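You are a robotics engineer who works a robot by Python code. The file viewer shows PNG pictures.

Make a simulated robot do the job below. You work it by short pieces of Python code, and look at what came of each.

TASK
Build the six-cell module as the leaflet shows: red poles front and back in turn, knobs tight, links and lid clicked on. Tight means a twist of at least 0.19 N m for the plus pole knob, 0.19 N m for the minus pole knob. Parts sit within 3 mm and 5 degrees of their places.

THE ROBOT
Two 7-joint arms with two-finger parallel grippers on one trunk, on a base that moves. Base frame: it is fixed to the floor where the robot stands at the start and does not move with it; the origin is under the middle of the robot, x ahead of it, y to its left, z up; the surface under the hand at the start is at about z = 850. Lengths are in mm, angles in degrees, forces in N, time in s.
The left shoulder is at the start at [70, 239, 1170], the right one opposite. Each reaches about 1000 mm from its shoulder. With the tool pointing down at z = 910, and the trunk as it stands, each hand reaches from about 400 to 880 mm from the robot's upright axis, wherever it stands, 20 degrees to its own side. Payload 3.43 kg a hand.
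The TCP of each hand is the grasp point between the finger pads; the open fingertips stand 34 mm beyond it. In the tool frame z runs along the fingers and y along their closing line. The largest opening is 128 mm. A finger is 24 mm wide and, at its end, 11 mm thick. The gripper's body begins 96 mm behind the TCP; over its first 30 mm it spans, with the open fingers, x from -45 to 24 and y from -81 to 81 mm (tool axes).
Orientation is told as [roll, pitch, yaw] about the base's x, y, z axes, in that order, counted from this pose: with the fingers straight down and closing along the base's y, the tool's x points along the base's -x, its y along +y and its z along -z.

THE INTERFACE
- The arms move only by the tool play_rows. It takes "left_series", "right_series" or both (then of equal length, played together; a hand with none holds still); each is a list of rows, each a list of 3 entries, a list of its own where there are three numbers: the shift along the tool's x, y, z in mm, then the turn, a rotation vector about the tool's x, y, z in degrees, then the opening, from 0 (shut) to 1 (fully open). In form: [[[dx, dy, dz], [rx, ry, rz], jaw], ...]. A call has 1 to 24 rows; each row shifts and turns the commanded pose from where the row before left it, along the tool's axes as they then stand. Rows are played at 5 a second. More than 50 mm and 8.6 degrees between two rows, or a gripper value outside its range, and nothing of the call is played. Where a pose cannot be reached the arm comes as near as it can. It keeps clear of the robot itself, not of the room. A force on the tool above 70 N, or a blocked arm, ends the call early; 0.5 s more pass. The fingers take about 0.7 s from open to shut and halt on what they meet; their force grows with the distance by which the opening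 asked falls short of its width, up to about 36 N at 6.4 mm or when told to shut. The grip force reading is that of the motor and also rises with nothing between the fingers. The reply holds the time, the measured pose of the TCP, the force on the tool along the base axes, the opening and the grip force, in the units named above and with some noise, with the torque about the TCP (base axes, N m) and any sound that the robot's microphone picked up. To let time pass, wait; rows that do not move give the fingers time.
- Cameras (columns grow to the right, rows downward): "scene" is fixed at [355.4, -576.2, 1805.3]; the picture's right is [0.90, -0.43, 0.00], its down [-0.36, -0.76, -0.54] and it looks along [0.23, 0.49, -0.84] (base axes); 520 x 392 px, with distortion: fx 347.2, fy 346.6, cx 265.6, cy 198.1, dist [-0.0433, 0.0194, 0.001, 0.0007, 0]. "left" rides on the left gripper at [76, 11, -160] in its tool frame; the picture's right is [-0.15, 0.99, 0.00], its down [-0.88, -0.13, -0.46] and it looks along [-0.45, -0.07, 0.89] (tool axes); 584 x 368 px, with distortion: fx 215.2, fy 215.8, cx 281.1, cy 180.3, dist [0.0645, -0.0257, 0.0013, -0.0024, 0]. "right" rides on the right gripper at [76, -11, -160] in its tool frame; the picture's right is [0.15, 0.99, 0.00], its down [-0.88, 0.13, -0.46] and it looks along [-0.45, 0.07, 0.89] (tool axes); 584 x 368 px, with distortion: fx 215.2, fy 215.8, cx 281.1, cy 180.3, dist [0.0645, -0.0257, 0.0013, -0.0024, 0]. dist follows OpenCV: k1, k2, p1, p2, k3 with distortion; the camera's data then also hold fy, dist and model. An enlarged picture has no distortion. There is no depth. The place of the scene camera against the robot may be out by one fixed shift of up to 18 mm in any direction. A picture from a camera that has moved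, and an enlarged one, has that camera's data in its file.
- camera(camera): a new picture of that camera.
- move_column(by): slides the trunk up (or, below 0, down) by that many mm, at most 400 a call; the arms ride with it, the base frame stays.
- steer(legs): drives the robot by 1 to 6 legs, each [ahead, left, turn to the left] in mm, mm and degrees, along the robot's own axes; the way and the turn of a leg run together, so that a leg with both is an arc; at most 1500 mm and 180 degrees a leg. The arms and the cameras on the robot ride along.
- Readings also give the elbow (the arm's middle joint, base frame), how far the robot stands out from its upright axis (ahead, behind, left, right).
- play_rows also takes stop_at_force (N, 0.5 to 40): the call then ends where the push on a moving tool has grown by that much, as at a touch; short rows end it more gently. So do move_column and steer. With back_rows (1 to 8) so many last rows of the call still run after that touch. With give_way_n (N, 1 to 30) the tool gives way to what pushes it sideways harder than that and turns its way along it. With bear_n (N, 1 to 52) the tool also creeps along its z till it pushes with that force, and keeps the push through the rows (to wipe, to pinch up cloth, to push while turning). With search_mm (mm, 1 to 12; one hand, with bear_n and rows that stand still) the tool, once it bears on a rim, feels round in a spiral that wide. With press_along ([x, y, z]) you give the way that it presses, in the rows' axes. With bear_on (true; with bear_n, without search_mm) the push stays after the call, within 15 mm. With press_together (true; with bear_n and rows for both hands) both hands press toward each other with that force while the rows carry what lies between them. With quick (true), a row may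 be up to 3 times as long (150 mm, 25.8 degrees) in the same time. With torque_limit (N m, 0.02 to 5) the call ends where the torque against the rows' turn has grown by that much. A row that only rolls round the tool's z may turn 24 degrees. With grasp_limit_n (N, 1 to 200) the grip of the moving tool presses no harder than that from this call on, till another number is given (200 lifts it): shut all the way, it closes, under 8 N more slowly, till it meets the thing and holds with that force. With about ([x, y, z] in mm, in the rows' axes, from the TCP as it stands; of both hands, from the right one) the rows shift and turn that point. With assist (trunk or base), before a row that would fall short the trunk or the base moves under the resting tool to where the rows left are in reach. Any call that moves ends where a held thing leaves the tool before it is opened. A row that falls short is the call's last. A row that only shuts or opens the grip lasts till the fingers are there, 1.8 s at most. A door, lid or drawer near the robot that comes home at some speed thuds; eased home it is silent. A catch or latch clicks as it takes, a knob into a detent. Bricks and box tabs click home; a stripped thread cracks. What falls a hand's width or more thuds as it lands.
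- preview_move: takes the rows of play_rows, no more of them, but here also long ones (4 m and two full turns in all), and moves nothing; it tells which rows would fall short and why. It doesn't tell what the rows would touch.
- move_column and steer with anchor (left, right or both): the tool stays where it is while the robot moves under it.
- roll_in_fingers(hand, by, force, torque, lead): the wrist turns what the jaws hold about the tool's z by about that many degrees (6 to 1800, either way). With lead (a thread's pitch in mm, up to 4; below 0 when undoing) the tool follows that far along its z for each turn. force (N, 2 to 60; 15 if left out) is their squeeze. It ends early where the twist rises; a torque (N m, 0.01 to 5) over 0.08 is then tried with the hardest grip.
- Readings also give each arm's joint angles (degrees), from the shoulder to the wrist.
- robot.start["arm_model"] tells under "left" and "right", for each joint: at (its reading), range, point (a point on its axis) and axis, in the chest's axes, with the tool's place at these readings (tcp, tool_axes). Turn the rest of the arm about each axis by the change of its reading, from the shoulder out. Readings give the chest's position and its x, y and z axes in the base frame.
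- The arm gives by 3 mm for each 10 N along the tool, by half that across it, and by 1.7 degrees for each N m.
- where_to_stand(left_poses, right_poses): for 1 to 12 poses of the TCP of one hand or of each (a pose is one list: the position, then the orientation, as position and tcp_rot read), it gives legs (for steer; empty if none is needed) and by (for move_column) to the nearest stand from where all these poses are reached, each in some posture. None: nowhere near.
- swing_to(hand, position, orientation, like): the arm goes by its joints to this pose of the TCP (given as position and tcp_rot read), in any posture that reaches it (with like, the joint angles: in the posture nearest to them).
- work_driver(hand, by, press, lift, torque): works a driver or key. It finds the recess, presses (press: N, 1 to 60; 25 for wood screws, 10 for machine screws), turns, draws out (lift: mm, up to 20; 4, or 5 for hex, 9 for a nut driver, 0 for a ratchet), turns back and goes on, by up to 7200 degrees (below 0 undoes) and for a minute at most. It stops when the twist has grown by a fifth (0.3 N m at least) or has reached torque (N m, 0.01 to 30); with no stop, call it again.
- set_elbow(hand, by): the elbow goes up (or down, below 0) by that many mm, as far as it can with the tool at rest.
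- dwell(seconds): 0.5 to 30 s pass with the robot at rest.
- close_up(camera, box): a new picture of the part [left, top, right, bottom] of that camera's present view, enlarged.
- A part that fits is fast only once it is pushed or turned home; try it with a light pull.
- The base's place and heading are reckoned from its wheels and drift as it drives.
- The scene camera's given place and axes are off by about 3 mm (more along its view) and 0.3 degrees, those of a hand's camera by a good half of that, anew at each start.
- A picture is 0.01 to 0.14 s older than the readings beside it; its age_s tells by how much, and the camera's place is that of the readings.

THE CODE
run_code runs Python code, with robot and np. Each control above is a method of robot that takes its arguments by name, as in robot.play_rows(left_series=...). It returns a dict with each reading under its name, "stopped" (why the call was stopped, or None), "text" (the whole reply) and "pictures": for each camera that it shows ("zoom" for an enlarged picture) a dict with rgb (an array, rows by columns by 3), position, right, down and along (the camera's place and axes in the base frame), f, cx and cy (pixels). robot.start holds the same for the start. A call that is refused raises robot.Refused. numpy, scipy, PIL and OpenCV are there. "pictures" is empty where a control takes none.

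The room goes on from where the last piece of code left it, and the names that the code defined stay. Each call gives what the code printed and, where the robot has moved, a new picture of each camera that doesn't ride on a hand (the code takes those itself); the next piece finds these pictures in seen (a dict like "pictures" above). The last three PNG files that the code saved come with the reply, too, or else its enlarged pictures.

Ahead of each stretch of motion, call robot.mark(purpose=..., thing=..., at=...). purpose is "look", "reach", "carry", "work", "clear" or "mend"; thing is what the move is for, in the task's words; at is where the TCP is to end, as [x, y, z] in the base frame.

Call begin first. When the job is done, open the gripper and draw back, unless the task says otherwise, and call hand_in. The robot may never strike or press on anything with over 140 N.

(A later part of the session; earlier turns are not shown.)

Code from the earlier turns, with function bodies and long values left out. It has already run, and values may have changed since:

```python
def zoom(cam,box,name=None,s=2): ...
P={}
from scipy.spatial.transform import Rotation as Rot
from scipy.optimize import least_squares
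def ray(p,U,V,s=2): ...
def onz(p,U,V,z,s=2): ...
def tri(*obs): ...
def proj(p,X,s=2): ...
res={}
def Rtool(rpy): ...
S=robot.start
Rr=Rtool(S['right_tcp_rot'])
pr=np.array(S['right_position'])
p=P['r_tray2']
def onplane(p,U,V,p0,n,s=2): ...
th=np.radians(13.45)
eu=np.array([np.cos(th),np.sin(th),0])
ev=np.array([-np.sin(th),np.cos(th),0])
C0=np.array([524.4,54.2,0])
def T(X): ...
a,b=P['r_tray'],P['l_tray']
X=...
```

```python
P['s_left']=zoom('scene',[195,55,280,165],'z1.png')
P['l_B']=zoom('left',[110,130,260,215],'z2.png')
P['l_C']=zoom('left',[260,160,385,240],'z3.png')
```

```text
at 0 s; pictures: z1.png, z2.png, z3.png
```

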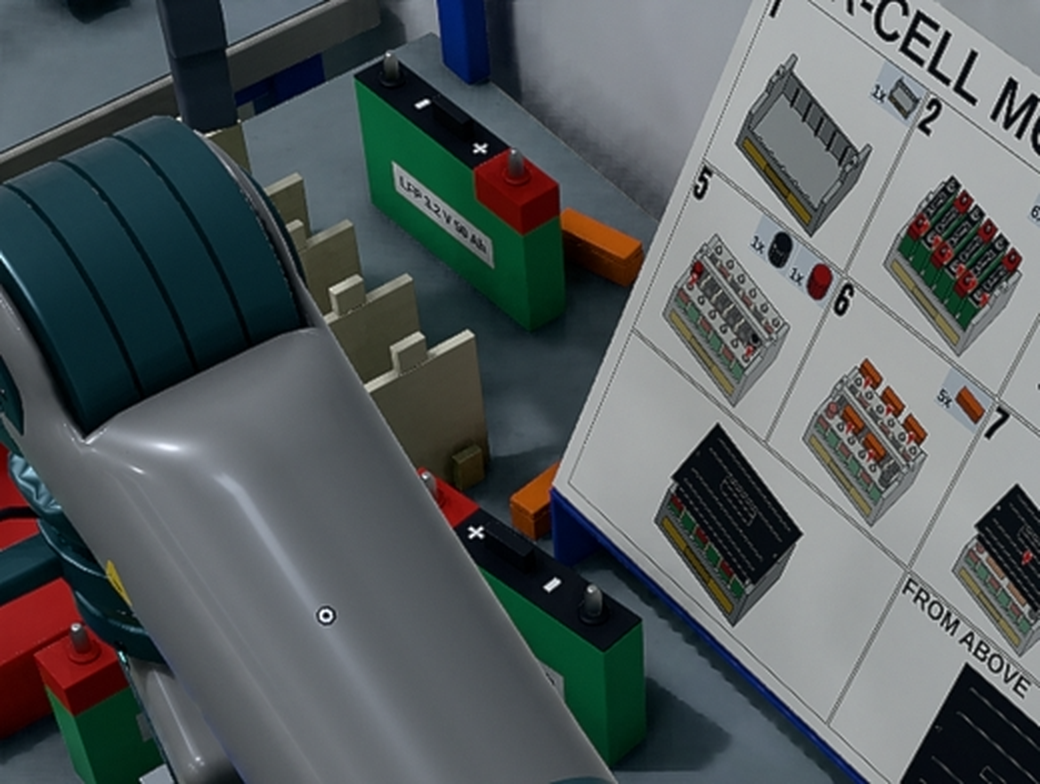

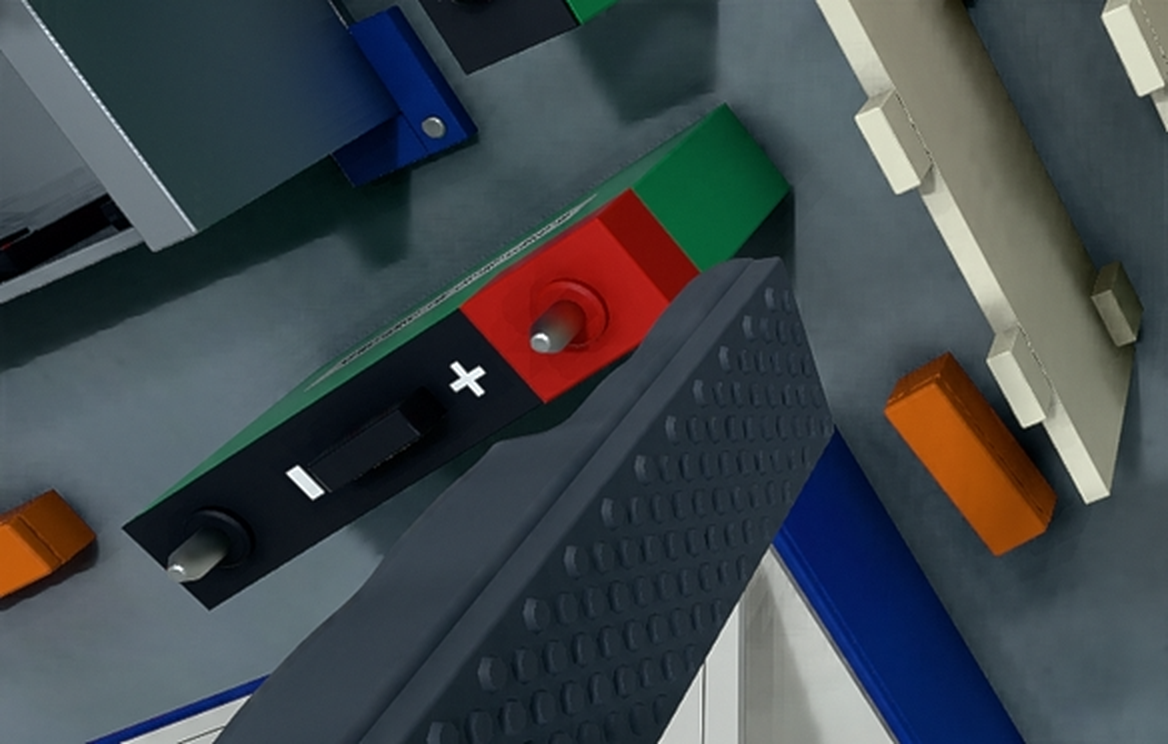

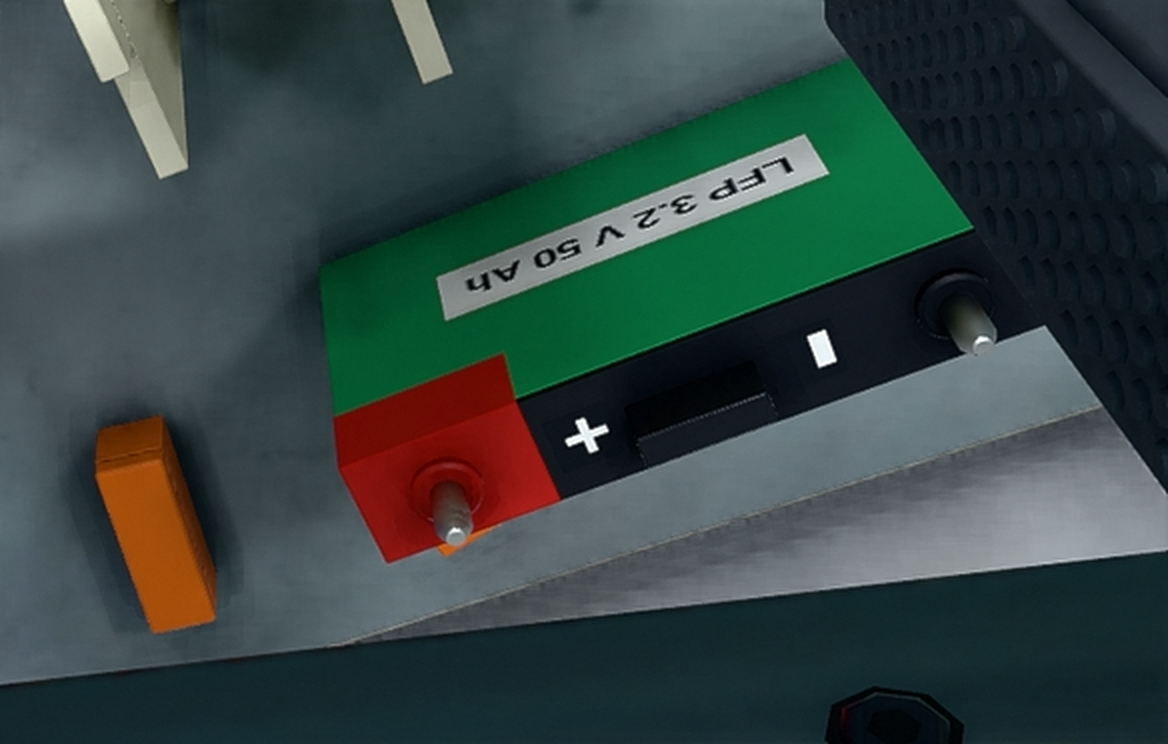

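```python
P['r_D']=zoom('right',[70,105,200,215],'z1.png')
P['r_fr']=zoom('right',[185,140,335,235],'z2.png')
P['r_sp']=zoom('right',[420,165,584,285],'z3.png')
```

```text
at 0 s; pictures: z1.png, z2.png, z3.png
```

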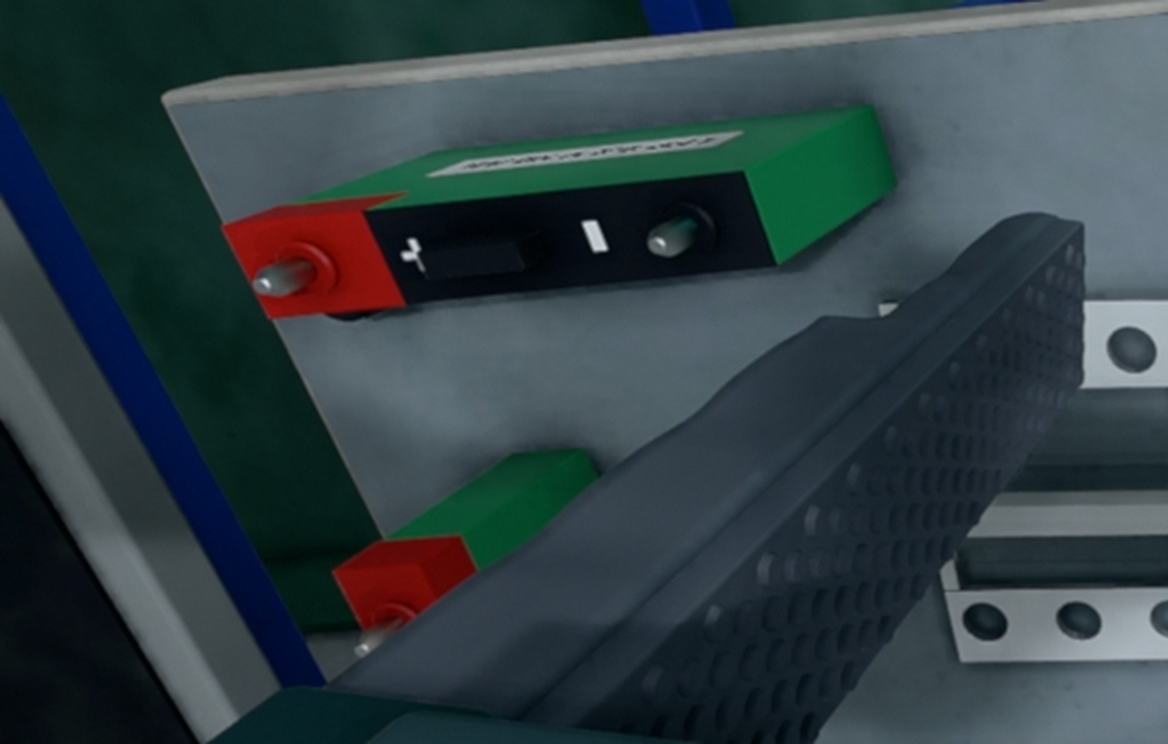

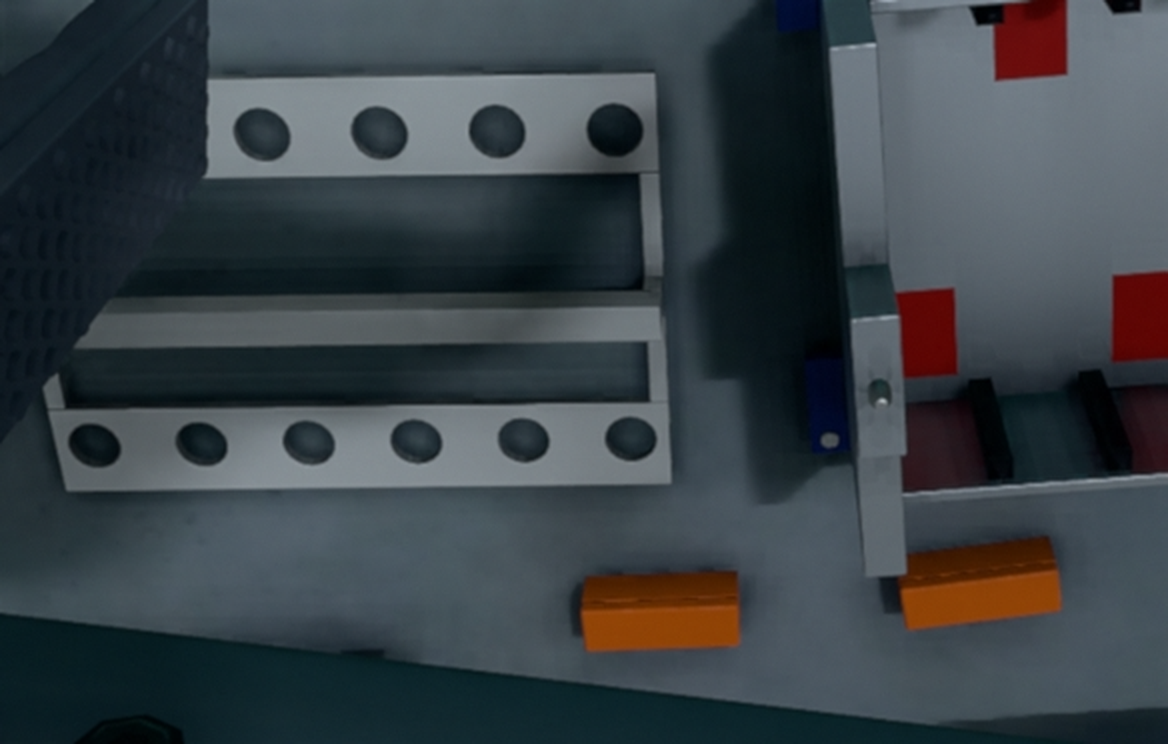

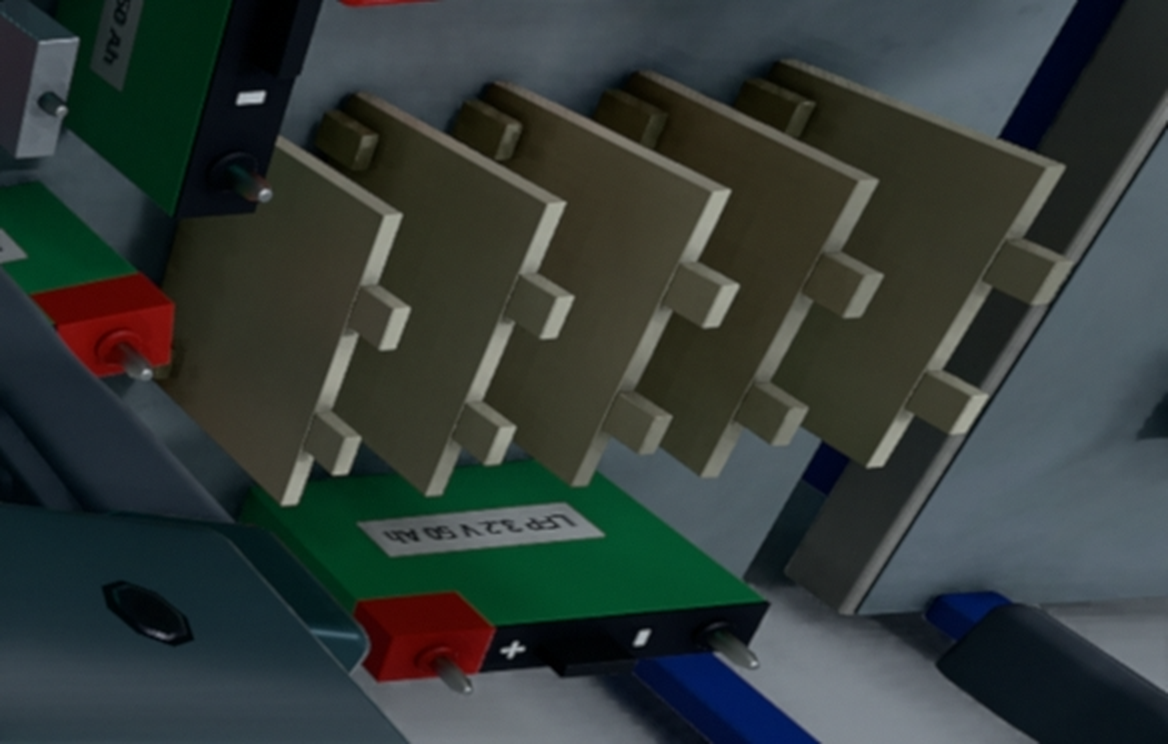

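```python
a,b=P['r_sp'],P['l_sp']
def show(n,*obs):
    X,e=tri(*obs);print(n,X,'T',T(X),e);return X
# corners on top: (front R, front L, back R, back L)
sp=[[(385,214),(402,213),(280,504),(296,503)],[(547,204),(565,202),(426,496),(442,495)],[(714,191),(731,189),(570,486),(587,485)],[(859,181),(877,179),(701,477),(717,475)],[(1048,166),(1065,164),(865,467),(882,466)]]
spl=[[(264,278),(278,272),(403,543),(416,539)],[(385,225),(399,220),(511,503),(524,499)],[(510,168),(524,164),(624,463),(636,460)],[(624,121),(638,117),(727,424),(739,421)],[(789,48),(805,45),(865,375),(878,372)]]
SP=[]
for i in range(5):
    q=[show(f'sp{i} {j}',(a,*sp[i][j]),(b,*spl[i][j])) for j in range(4)];SP.append(np.array(q))
show('tab1 f',(a,393,309),(P['l_B'],854,114));show('tab1 f2',(a,410,307),(P['l_B'],872,108));show('tab1 b',(a,379,350),(P['l_B'],899,194));show('tab1 b2',(a,395,348),(P['l_B'],918,186))
show('tab2 f',(a,346,440),(P['l_B'],987,360));show('tab2 b',(a,334,475),(P['l_B'],1026,428))
Bp=show('B+',(a,146,374),(P['l_B'],541,343))
Cp=show('C+',(a,467,688),(P['l_C'],456,536));Cm=show('C-',(a,755,663),(P['l_C'],983,343))
Bm=onz(P['l_B'],176,573,956.5);print(Bm,np.linalg.norm(Bm-Bp))
s=P['s_left']
for n,X,uv in [('A+',res['plus tip'],(78,626)),('B+',Bp,(427,473)),('B-',Bm,(593,588)),('C+',Cp,(516,152)),('C-',Cm,(390,53))]:
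    print(n,onz(s,*uv,X[2])-X)
P['s_R']=zoom('scene',[275,225,445,355],'z1.png')
P['s_lid']=zoom('scene',[315,180,445,280],'z2.png')
P['s_DE']=zoom('scene',[270,255,400,360],'z3.png');
```

```text
sp0 0 [540.6 325.6 936.4] T [ 78.9 260.2 936.4] [0.3 0.3]
sp0 1 [539.4 331.8 935.9] T [ 79.2 266.5 935.9] [0.5 0.5]
sp0 2 [670.7 355.8 937. ] T [212.5 259.3 937. ] [0.1 0.1]
sp0 3 [669.7 362.3 936.5] T [213.  265.9 936.5] [0.1 0.1]
sp1 0 [528.1 379.4 936.1] T [ 79.3 315.4 936.1] [0.9 0.9]
sp1 1 [526.9 385.4 935.8] T [ 79.4 321.5 935.8] [0.7 0.7]
sp1 2 [657.9 410.  936.9] T [212.6 315.  936.9] [0.5 0.5]
sp1 3 [656.8 416.3 936.6] T [213.  321.4 936.6] [0.5 0.5]
sp2 0 [514.5 432.4 936.8] T [ 78.3 370.1 936.8] [1.1 1.1]
sp2 1 [513.5 438.1 936.5] T [ 78.7 375.9 936.5] [0.6 0.6]
sp2 2 [645.8 464.2 935.9] T [213.4 370.5 935.9] [0.5 0.5]
sp2 3 [644.4 469.7 936.4] T [213.4 376.2 936.4] [0.1 0.1]
sp3 0 [503.8 477.9 937.6] T [ 78.6 416.8 937.6] [0.5 0.5]
sp3 1 [502.7 483.4 937.6] T [ 78.8 422.4 937.6] [0. 0.]
sp3 2 [633.7 511.4 936.1] T [212.7 419.2 936.1] [0.8 0.8]
sp3 3 [632.4 516.8 936.3] T [212.6 424.8 936.3] [0.2 0.2]
sp4 0 [489.  540.2 936.1] T [ 78.7 480.9 936.1] [1.1 1.1]
sp4 1 [488.3 546.4 935.4] T [ 79.4 487.1 935.4] [0.5 0.5]
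sp4 2 [620.  571.7 935.7] T [213.4 481.1 935.7] [1. 1.]
sp4 3 [618.8 577.1 936.2] T [213.4 486.6 936.2] [0.5 0.5]
tab1 f [568.9 333.  951. ] T [108.1 260.8 951. ] [0.8 0.8]
tab1 f2 [567.4 337.4 952. ] T [107.7 265.4 952. ] [0.2 0.2]
tab1 b [586.4 337.7 951. ] T [126.2 261.3 951. ] [0.5 0.5]
tab1 b2 [584.8 342.2 951.5] T [125.8 266.1 951.5] [0.1 0.1]
tab2 f [625.7 346.8 951.6] T [166.6 261.  951.6] [0.6 0.6]
tab2 b [642.7 351.5 951.4] T [184.2 261.6 951.4] [0.2 0.2]
B+ [605.3 255.8 956.5] T [125.6 177.2 956.5] [0. 0.]
C+ [738.8 460.  955.1] T [302.9 344.8 955.1] [0.5 0.5]
C- [707.8 566.  955.4] T [297.4 455.1 955.4] [0.1 0.1]
[647.9 153.6 956.5] 110.69460555825651
A+ [-10.9  -1.    0. ]
B+ [-11.7   0.4   0. ]
B- [-11.8   0.3   0. ]
C+ [-13.6  -1.2   0. ]
C- [-13.1   0.2   0. ]
at 0 s; pictures: z1.png, z2.png, z3.png
```

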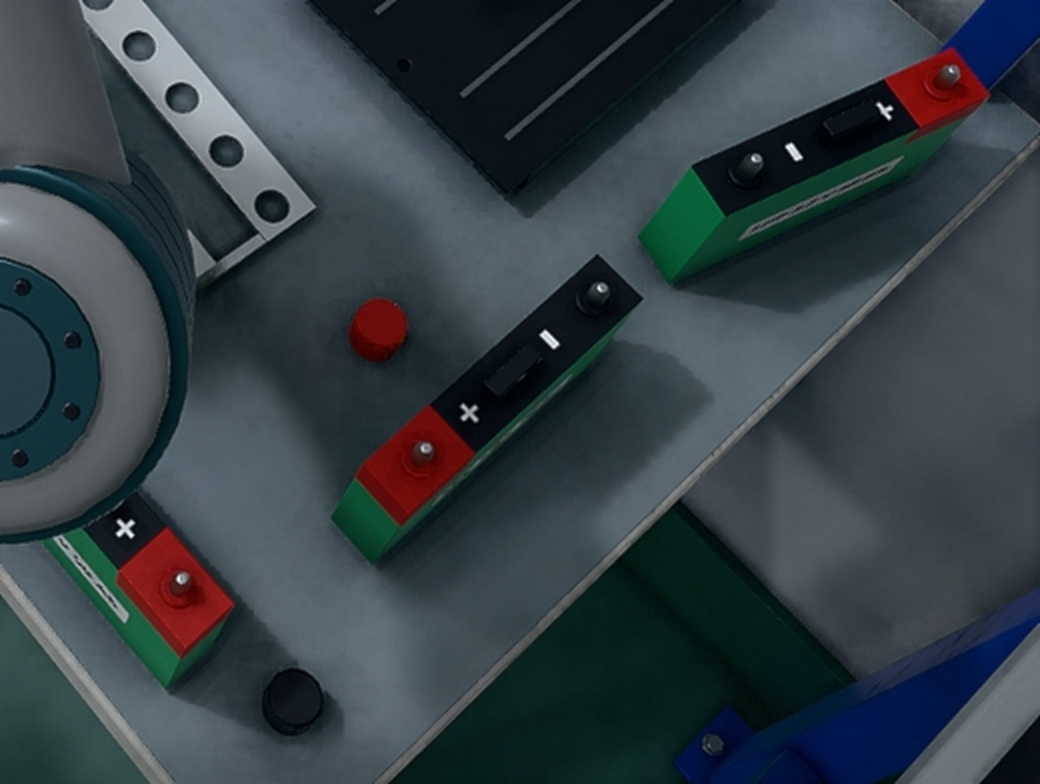

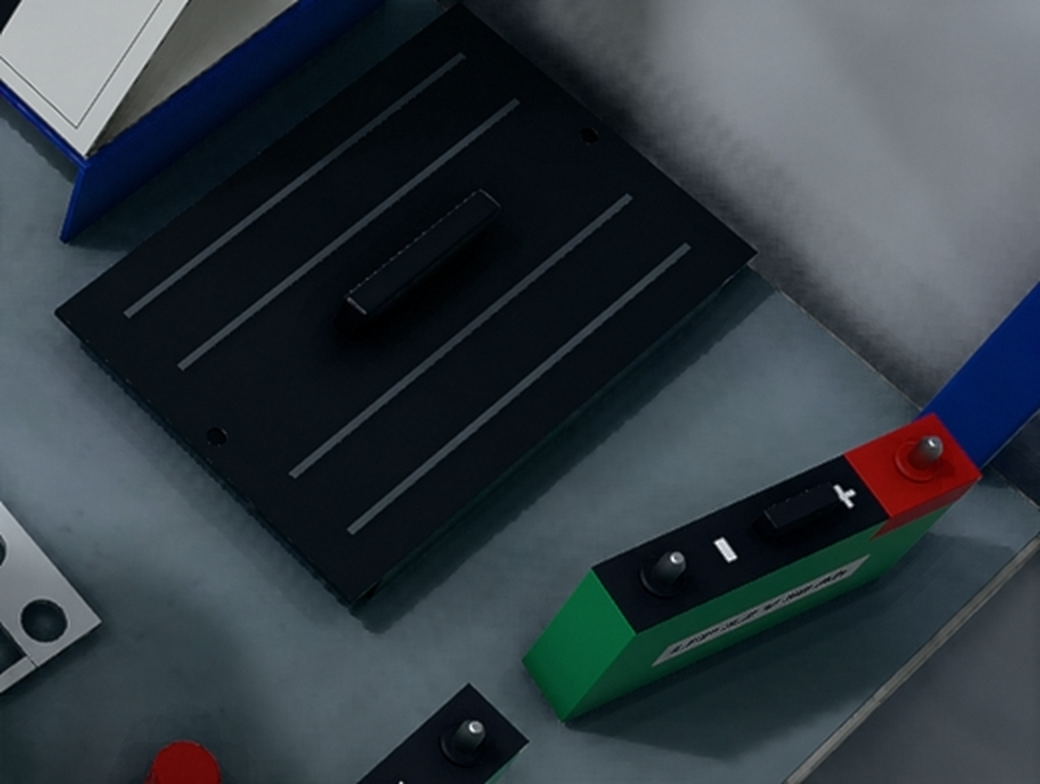

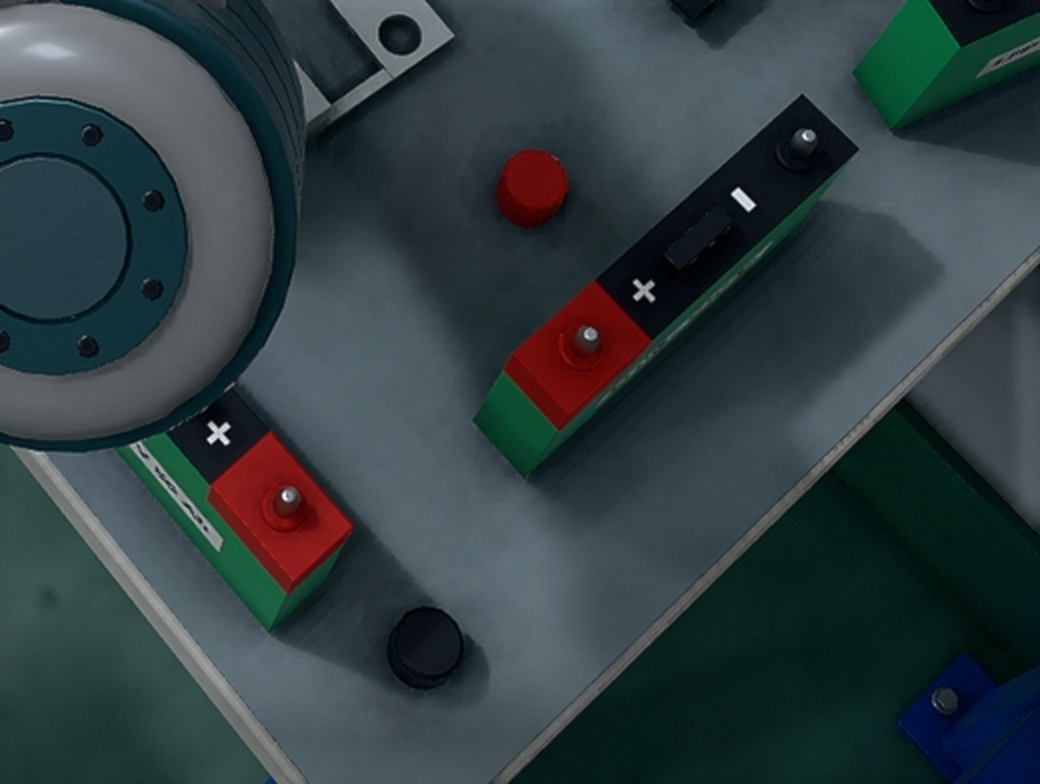

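```python
Dp=onz(P['r_D'],261,286,956.3);Dm=onz(P['r_D'],657,246,956.3);Ep=onz(P['r_D'],361,650,956.3)
print(Dp,Dm,np.linalg.norm(Dp-Dm),Ep)
s=P['s_left'];s2=P['s_DE']
fr_c=onz(P['r_fr'],66,491,855)
obs=[(s,(78,626),res['plus tip']),(s,(427,473),Bp),(s,(593,588),Bm),(s,(516,152),Cp),(s,(390,53),Cm),(s2,(290,494),Dp),(s2,(589,334),Ep),(s,(472,333),SP[0][2]),(s,(411,278),SP[1][2]),(s,(353,224),SP[2][2])]
def corr(p,x):
    q=dict(p);R=Rot.from_rotvec(np.radians(x[3:6])).as_matrix()
    q['position']=np.array(p['position'])+x[:3]
    for k in('right','down','along'):q[k]=R@np.array(p[k])
    return q
def f(x):
    r=[]
    for p,uv,X in obs:
        r+=list((onz(corr(p,x),*uv,X[2])-X)[:2])
    return np.r_[r,x[:3]/10,x[3:]/0.3]
sol=least_squares(f,np.zeros(6));XS=sol.x;print(XS,f(XS))
sc=lambda p:corr(p,XS)
Em=onz(sc(s2),808,135,956.3);Ep2=onz(sc(s2),589,334,956.3);print('E',Ep2,Em,np.linalg.norm(Ep2-Em))
s3=sc(P['s_lid']);Fm=onz(s3,677,558,956.3);Fp=onz(s3,933,442,956.3);print('F',Fp,Fm,np.linalg.norm(Fp-Fm))
for n,p_,m_ in [('A',res['plus tip'],res['minus tip']),('B',Bp,Bm),('C',Cp,Cm),('D',Dp,Dm),('E',Ep2,Em),('F',Fp,Fm)]:
    d=m_-p_;print(n,(p_+m_)/2,'dir + to -',np.degrees(np.arctan2(d[1],d[0])))
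print('lid',[onz(s3,*uv,862) for uv in [(54,314),(351,603),(756,256),(457,4),(217,436),(590,134)]])
print('knobs',onz(sc(s2),536,180,872),onz(sc(s2),428,642,872))
L=sc(zoom('scene',[225,30,395,220],'z1.png'));P['s_leaf']=L
```

```text
[ 529.9 -437.6  956.3] [ 503.1 -331.7  956.3] 109.25884855011032 [ 645.7 -435.8  956.3]
[ 5.7  2.7 -2.4 -0.  -0.2 -0.3] [ 1.6 -0.8  0.6  0.3  0.   0.4 -0.3 -1.7  0.6 -0.5  0.3 -0.6 -0.6 -0.3 -0.9  2.3 -0.8  0.5 -0.6  0.4  0.6  0.3 -0.2 -0.  -0.7 -0.9]
E [ 645.1 -436.2  956.3] [ 751.5 -410.4  956.3] 109.45186530847133
F [ 957.2 -393.9  956.3] [ 848.8 -390.8  956.3] 108.42198664333068
A [476.5 247.8 956.5] dir + to - 13.522523333695233
B [626.6 204.7 956.5] dir + to - -67.3937456686185
C [723.3 513.  955.2] dir + to - 106.29873310112272
D [ 516.5 -384.6  956.3] dir + to - 104.20488114775178
E [ 698.3 -423.3  956.3] dir + to - 13.593703843409887
F [ 903.  -392.3  956.3] dir + to - 178.3464660744057
lid [array([ 743.7, -177.2,  862. ]), array([ 781.2, -332.4,  862. ]), array([1014.8, -276.8,  862. ]), array([ 978.4, -120.2,  862. ]), array([ 773.3, -251.4,  862. ]), array([ 989.7, -199.5,  862. ])]
knobs [ 687.  -364.4  872. ] [ 565.9 -488.2  872. ]
at 0 s; pictures: z1.png
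```

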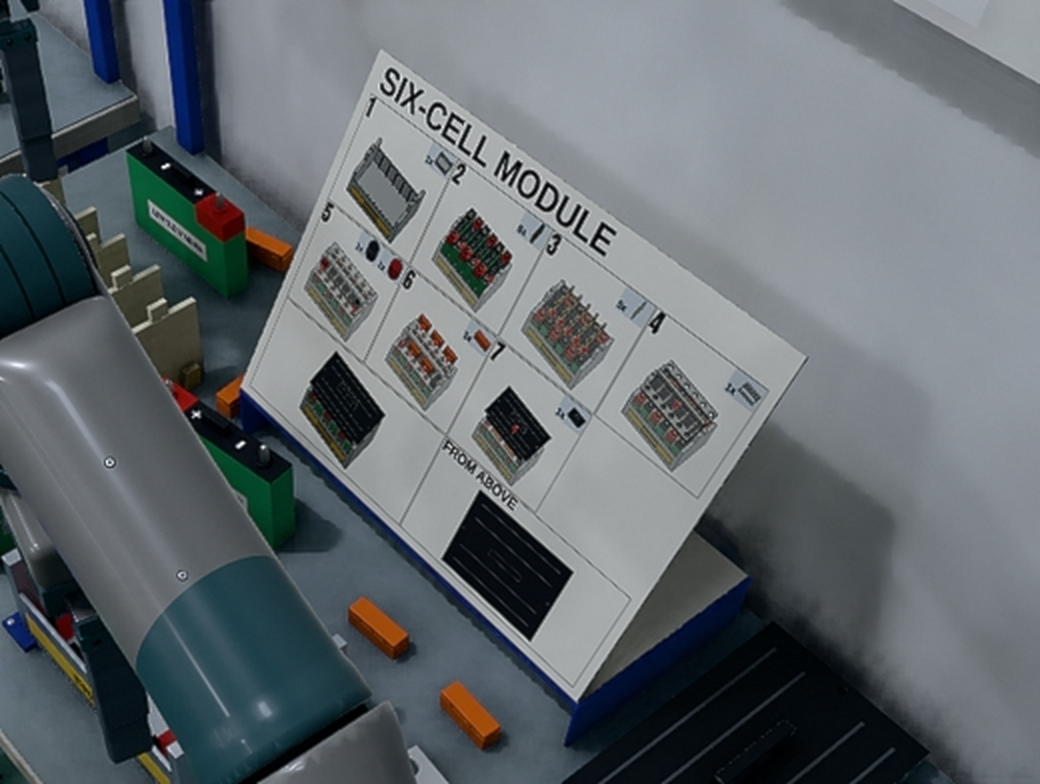

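```python
L=P['s_leaf']
foot=onz(L,567,745,850);print('foot',foot,T(foot))
X=onplane(L,575,703,foot,eu);print('plat',T(X));zp=X[2]
print('plat left',T(onz(L,241,392,zp)),'plat back',T(onz(L,750,579,zp)))
print('top R',T(onplane(L,808,357,foot,ev)))
print('top L',T(onplane(L,381,50,onz(L,241,392,zp),ev)))
# links
a=P['r_fr'];s=sc(zoom('scene',[250,165,350,275],'z1.png'));P['s_mid']=s
show('l1 c',(a,586,652),(s,561,291));show('l1 c2',(a,740,646),(s,487,212));show('l1 c3',(a,583,611),(s,530,309));show('l1 c4',(a,738,605),(s,456,230))
show('l2 c',(a,908,630),(s,401,131));show('l2 c2',(a,1062,611),(s,323,65))
show('frame corner',(a,66,491),(s,708,675));show('frame corner2',(a,672,483),(s,415,324))
print('l3',[T(onz(P['l_B'],*uv,868)) for uv in [(885,413),(930,386),(1045,530),(998,556)]])
print('l4',[T(onz(P['l_C'],*uv,868)) for uv in [(98,473),(163,457),(216,619),(152,634)]])
print('l5',[T(onz(sc(P['s_left']),*uv,868)) for uv in [(563,211),(570,208),(643,243),(628,255)]], T(onz(P['l_C'],445,555,868)))
print('table edge',[T(onz(P['r_D'],*uv,850)) for uv in [(165,102),(900,50)]],T(onz(P['l_tray'],450,3,850)))
print('back edge',T(onz(P['l_C'],400,634,850)),T(onz(P['l_C'],1090,410,850)))
rp=[[903,-392,975,0,0,-1.7],[880,-226,910,0,0,-76],[566,-488,890,0,0,0],[516,-385,975,0,0,-76],[545,-31,985,0,0,13.5],[450,127,1000,0,0,13.5]]
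lp=[[723,513,975,0,0,106],[800,500,890,0,0,-76],[555,555,960,0,0,13.5],[504,139,985,0,0,13.5],[540,-14,985,0,0,13.5]]
print(robot.where_to_stand(left_poses=lp,right_poses=rp))
print(robot.where_to_stand(left_poses=lp))
print(robot.where_to_stand(right_poses=rp))
```

```text
foot [ 770.8 -143.7  850. ] [ 193.6 -249.8  850. ]
plat [ 193.6 -246.8  908. ]
plat left [192.1 168.5 908. ] plat back [ 384.2 -250.5  908. ]
top R [ 341.4 -249.8 1172. ]
top L [ 341.9  168.5 1171. ]
l1 c [ 725.8 -114.5  868.7] T [ 156.6 -211.   868.7] [0.6 0.6]
l1 c2 [716.7 -62.2 867.1] T [ 160.  -158.   867.1] [0.8 0.8]
l1 c3 [ 708.4 -117.2  869.3] T [ 139.1 -209.5  869.3] [0.4 0.4]
l1 c4 [698.9 -65.5 868.1] T [ 141.9 -157.   868.1] [0.6 0.6]
l2 c [701.4  -6.  867.7] T [158.2 -99.7 867.7] [0.4 0.4]
l2 c2 [685.9  44.4 867.3] T [154.8 -47.1 867.3] [0.7 0.7]
frame corner [ 695.9 -295.3  853.4] T [  85.5 -379.8  853.4] [0.6 0.6]
frame corner2 [664.7 -93.  851. ] T [ 102.2 -175.8  851. ] [0.4 0.4]
l3 [array([198.2, 196.6, 868. ]), array([195.5, 211.9, 868. ]), array([247.6, 220.8, 868. ]), array([250.3, 204.6, 868. ])]
l4 [array([316. , 254.4, 868. ]), array([317.7, 271.6, 868. ]), array([370.7, 265. , 868. ]), array([369.1, 247.3, 868. ])]
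l5 [array([354.4, 378.1, 868. ]), array([359.2, 377.6, 868. ]), array([373.4, 327.3, 868. ]), array([360.4, 324.7, 868. ])] [373.4 328.1 868. ]
table edge [array([-144.4, -579.6,  850. ]), array([-139.6, -338.8,  850. ])] [-146.1  128.8  850. ]
back edge [408.1 305.2 850. ] [405.2 496.7 850. ]
{'stopped': None, 'text': 'legs: [[150.0, 75.0, 0.0]]\nby: 100.0', 'legs': [[150.0, 75.0, 0.0]], 'by': 100.0, 'pictures': {}}
{'stopped': None, 'text': 'legs: [[150.0, 75.0, 0.0]]\nby: 100.0', 'legs': [[150.0, 75.0, 0.0]], 'by': 100.0, 'pictures': {}}
{'stopped': None, 'text': 'legs: [[150.0, 0.0, 0.0], [0.0, 0.0, 15.0]]\nby: -100.0', 'legs': [[150.0, 0.0, 0.0], [0.0, 0.0, 15.0]], 'by': -100.0, 'pictures': {}}
at 0 s; pictures: scene, z1.png
```

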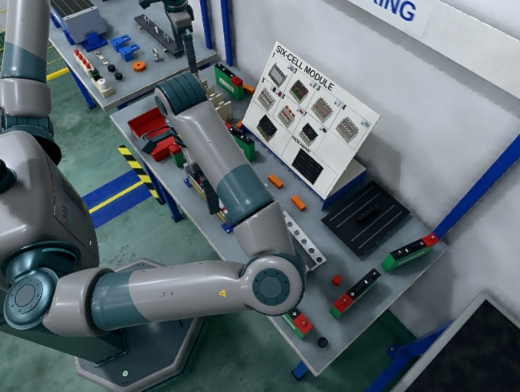

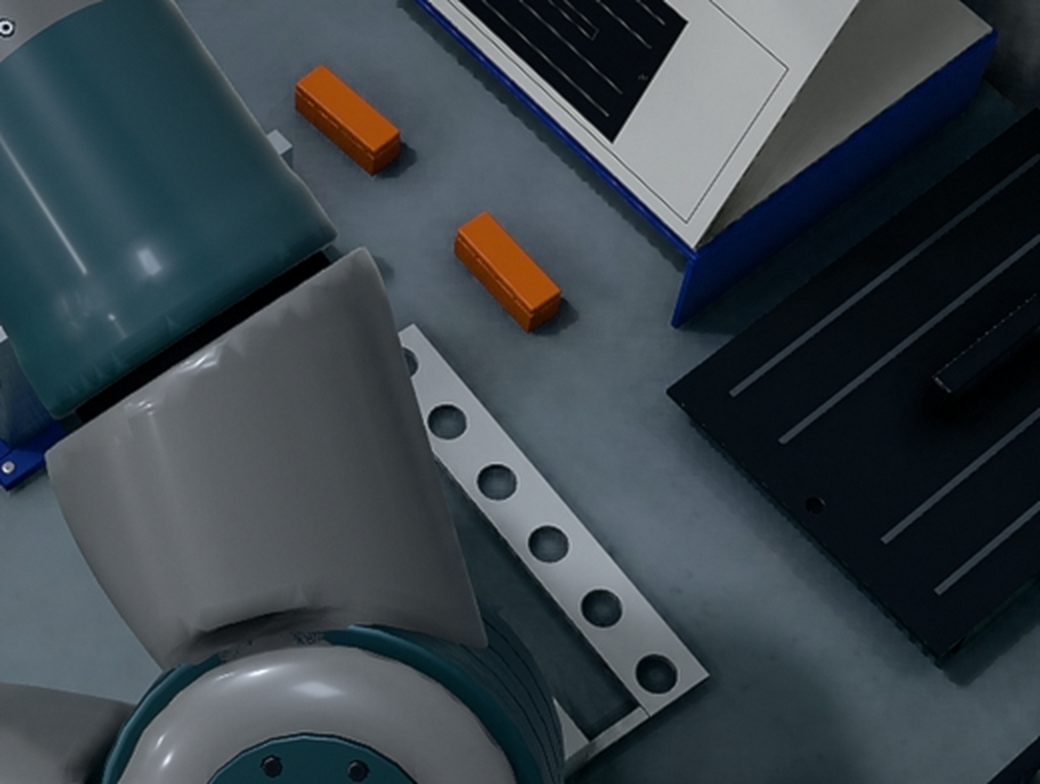

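```python
AM=robot.start['arm_model']
def fk(h,q,full=False):
    m=AM[h];R=np.eye(3);t=np.zeros(3);pts=[]
    for i in range(7):
        ax=np.array(m['axis'][i]);ax=ax/np.linalg.norm(ax);pt=np.array(m['point'][i])
        pts.append(R@pt+t)
        Ri=Rot.from_rotvec(ax*np.radians(q[i]-m['at'][i])).as_matrix()
        t=t+R@(pt-Ri@pt);R=R@Ri
    p=R@np.array(m['tcp'])+t;A=R@np.array(m['tool_axes']).T
    return (p,A,pts) if full else (p,A)
def ik(h,p,A,q0,w=0.02):
    rg=np.array(AM[h]['range']);q0=np.clip(np.array(q0,float),rg[:,0]+3.1,rg[:,1]-3.1)
    def f(q):
        pp,AA=fk(h,q)
        return np.r_[pp-p,np.degrees(Rot.from_matrix(AA@A.T).as_rotvec())*3,(q-q0)*w]
    s=least_squares(f,q0,bounds=(rg[:,0]+3,rg[:,1]-3),max_nfev=60)
    r=f(s.x);return s.x,np.linalg.norm(r[:3]),np.linalg.norm(r[3:6])/3
for h in('left','right'):
    q=np.array(AM[h]['at']);best=0
    for j4 in range(2,60,4):
        q[3]=j4;_,_,pts=fk(h,q,True);print(j4,round(np.linalg.norm(pts[5]-pts[1])),end='; ')
    print()
sS=sc(robot.start['pictures']['scene'])
P['s_floor']=sc(zoom('scene',[60,150,330,392],'z1.png'))
P['r_floor']=zoom('right',[100,0,480,130],'z2.png')
```

```text
2 766; 6 767; 10 768; 14 767; 18 766; 22 764; 26 760; 30 756; 34 751; 38 745; 42 738; 46 731; 50 722; 54 712; 58 702; 
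2 766; 6 767; 10 768; 14 767; 18 766; 22 763; 26 760; 30 756; 34 751; 38 745; 42 738; 46 730; 50 722; 54 712; 58 702;
at 0 s; pictures: z1.png, z2.png
```

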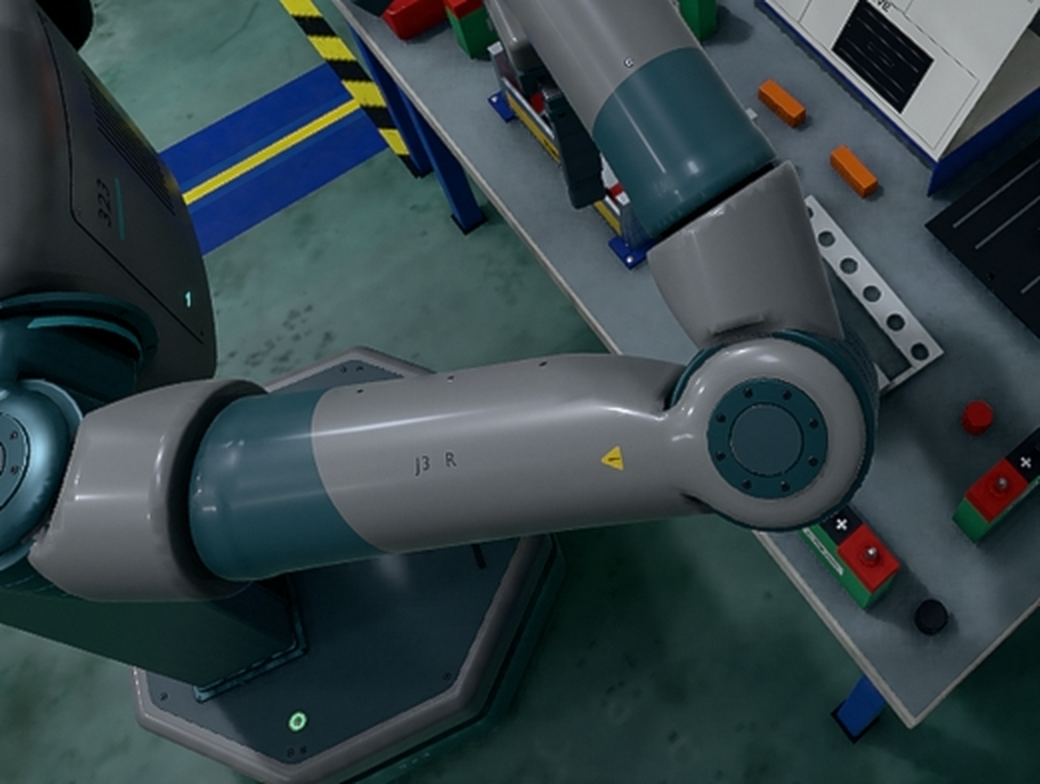

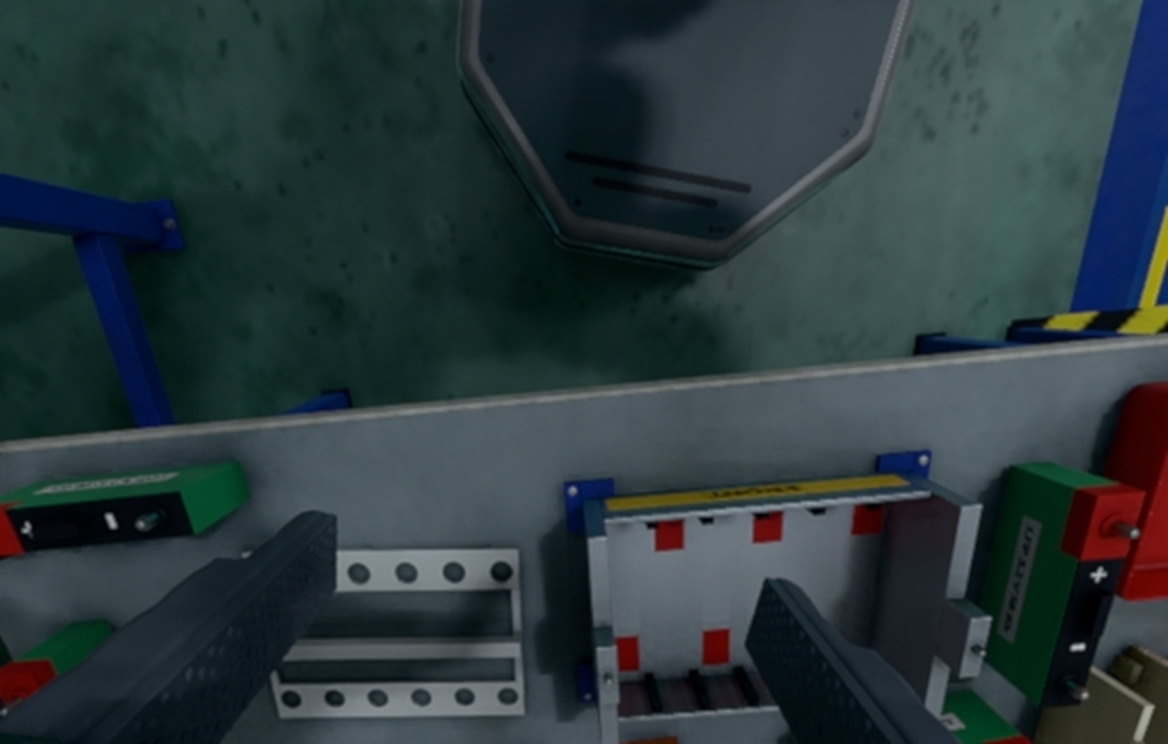

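```python
p=P['r_floor']
for n,uv in [('legR',(345,400)),('legL',(925,345)),('stand foot',(170,225))]:
    X=onz(p,*uv,0);print(n,X,T(X))
print('base front',onz(p,560,235,180),onz(p,722,255,180),onz(p,870,145,180))
P['s_rt']=sc(zoom('scene',[340,200,520,392],'z1.png'))
P['r_rt']=zoom('right',[0,0,200,290],'z2.png')
def W(u,v,z): return C0+eu*u+ev*v+np.array([0,0,z])
targets={'left':{'C':(W(300,400,975),106),'l5':(W(363,352,886),-76),'l4':(W(343,260,886),13),'sp4':(W(146,484,965),13.5),'bay1':(W(0,87.5,980),13.5),'bay1up':(W(0,87.5,1100),13.5),'bay5':(W(0,-70,980),13.5),'fr':(W(-55,-35,990),-76.5),'A':(W(0,199,975),13.5)},
'right':{'F':(np.array([903,-392,975]),-1.7),'lid':(np.array([880,-226,905]),-76.5),'D':(np.array([516,-385,975]),-76),'kb':(np.array([566,-488,890]),13),'bay6':(W(0,-87.5,980),13.5),'bay6up':(W(0,-87.5,1100),13.5),'k+':(W(-55,87.5,990),13.5),'k-':(W(-55,-87.5,990),13.5)}}
def test(u,v,hd,dz=0):
    B=W(u,v,1170.5+dz);Rb=Rot.from_euler('z',hd,degrees=True).as_matrix();B=B+Rb@np.array([3.8,1.1,0])
    print('stand',B,hd)
    for h in targets:
        for n,(X,yaw) in targets[h].items():
            pc=Rb.T@(X-B);A=Rb.T@Rtool([0,0,yaw]);q,e,er=ik(h,pc,A,AM[h]['at'])
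            _,_,pts=fk(h,q,True)
            print(' ',h,n,pc,'d',round(np.linalg.norm(pts[5]-pts[1])),q,round(e,1),round(er,1))
test(-440,0,13.45)
```

```text
legR [ 575.1 -471.     0. ] [ -72.9 -522.6    0. ]
legL [328.  556.1   0. ] [-74.2 533.8   0. ]
stand foot [ 338.8 -762.     0. ] [-370.3 -750.7    0. ]
base front [ 270.2 -116.5  180. ] [260.  122.8 180. ] [101.4 291.3 180. ]
stand [  99.9  -46.2 1170.5] 13.45
  left C [ 736.2  398.9 -195.5] d 668 [-63.  144.   39.7  69.3 123.9 -65.7 109.8] 9.2 3.9
  left l5 [ 799.2  350.9 -284.5] d 629 [-63.  144.   31.6  80.6 121.2 -38.1 -65. ] 62.4 18.8
  left l4 [ 779.2  258.9 -284.5] d 593 [-63.  144.   37.3  89.3 113.2 -36.6  37. ] 72.4 20.9
  left sp4 [ 582.2  482.9 -205.5] d 572 [-47.7 126.9  27.9  94.2 114.6 -64.7  22.1] 0.0 0.0
  left bay1 [ 436.2   86.4 -190.5] d 379 [-63.  144.   66.1 132.3 101.  -61.1  90.1] 23.1 9.4
  left bay1up [436.2  86.4 -70.5] d 415 [-63.  144.   86.1 125.7 114.4 -80.7  88.4] 14.5 6.6
  left bay5 [ 436.2  -71.1 -190.5] d 368 [-63.  144.   65.8 134.1  96.6 -39.4  94.2] 103.6 30.7
  left fr [ 381.2  -36.1 -180.5] d 339 [-63.  144.   69.3 139.2  98.3 -45.2   9.2] 78.9 26.1
  left A [ 436.2  197.9 -195.5] d 375 [-49.  144.   44.6 132.9 104.7 -56.2  79.2] 0.0 0.0
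  right F [ 700.6 -523.1 -195.5] d 696 [  88.6   50.   -80.1   60.2  -95.2   97.5 -155.1] 0.0 0.0
  right lid [ 716.9 -356.3 -265.5] d 662 [ 81.3  40.6 -78.7  71.2 -98.   93.4 -60.3] 0.0 0.0
  right D [ 325.9 -426.3 -195.5] d 328 [ 84.3  90.4 -75.9 141.  -82.3  95.5 -39.6] 2.3 1.0
  right kb [ 350.5 -538.1 -280.5] d 414 [  78.2   97.5  -87.6  125.9  -94.2   81.8 -150.8] 0.0 0.0
  right bay6 [ 436.2  -88.6 -190.5] d 403 [ 82.2  28.1 -72.9 127.9 -87.  104.8 -80.8] 0.0 0.0
  right bay6up [436.2 -88.6 -70.5] d 433 [ 93.4  25.9 -65.  122.4 -72.1 110.3 -79.6] 0.0 0.0
  right k+ [ 381.2   86.4 -180.5] d 458 [ 87.1   2.1 -78.4 117.8 -86.9 101.4 -64.4] 0.0 0.0
  right k- [ 381.2  -88.6 -180.5] d 355 [ 82.9  26.5 -71.2 136.5 -82.8 105.3 -70.1] 0.0 0.0
at 0 s; pictures: z1.png, z2.png
```

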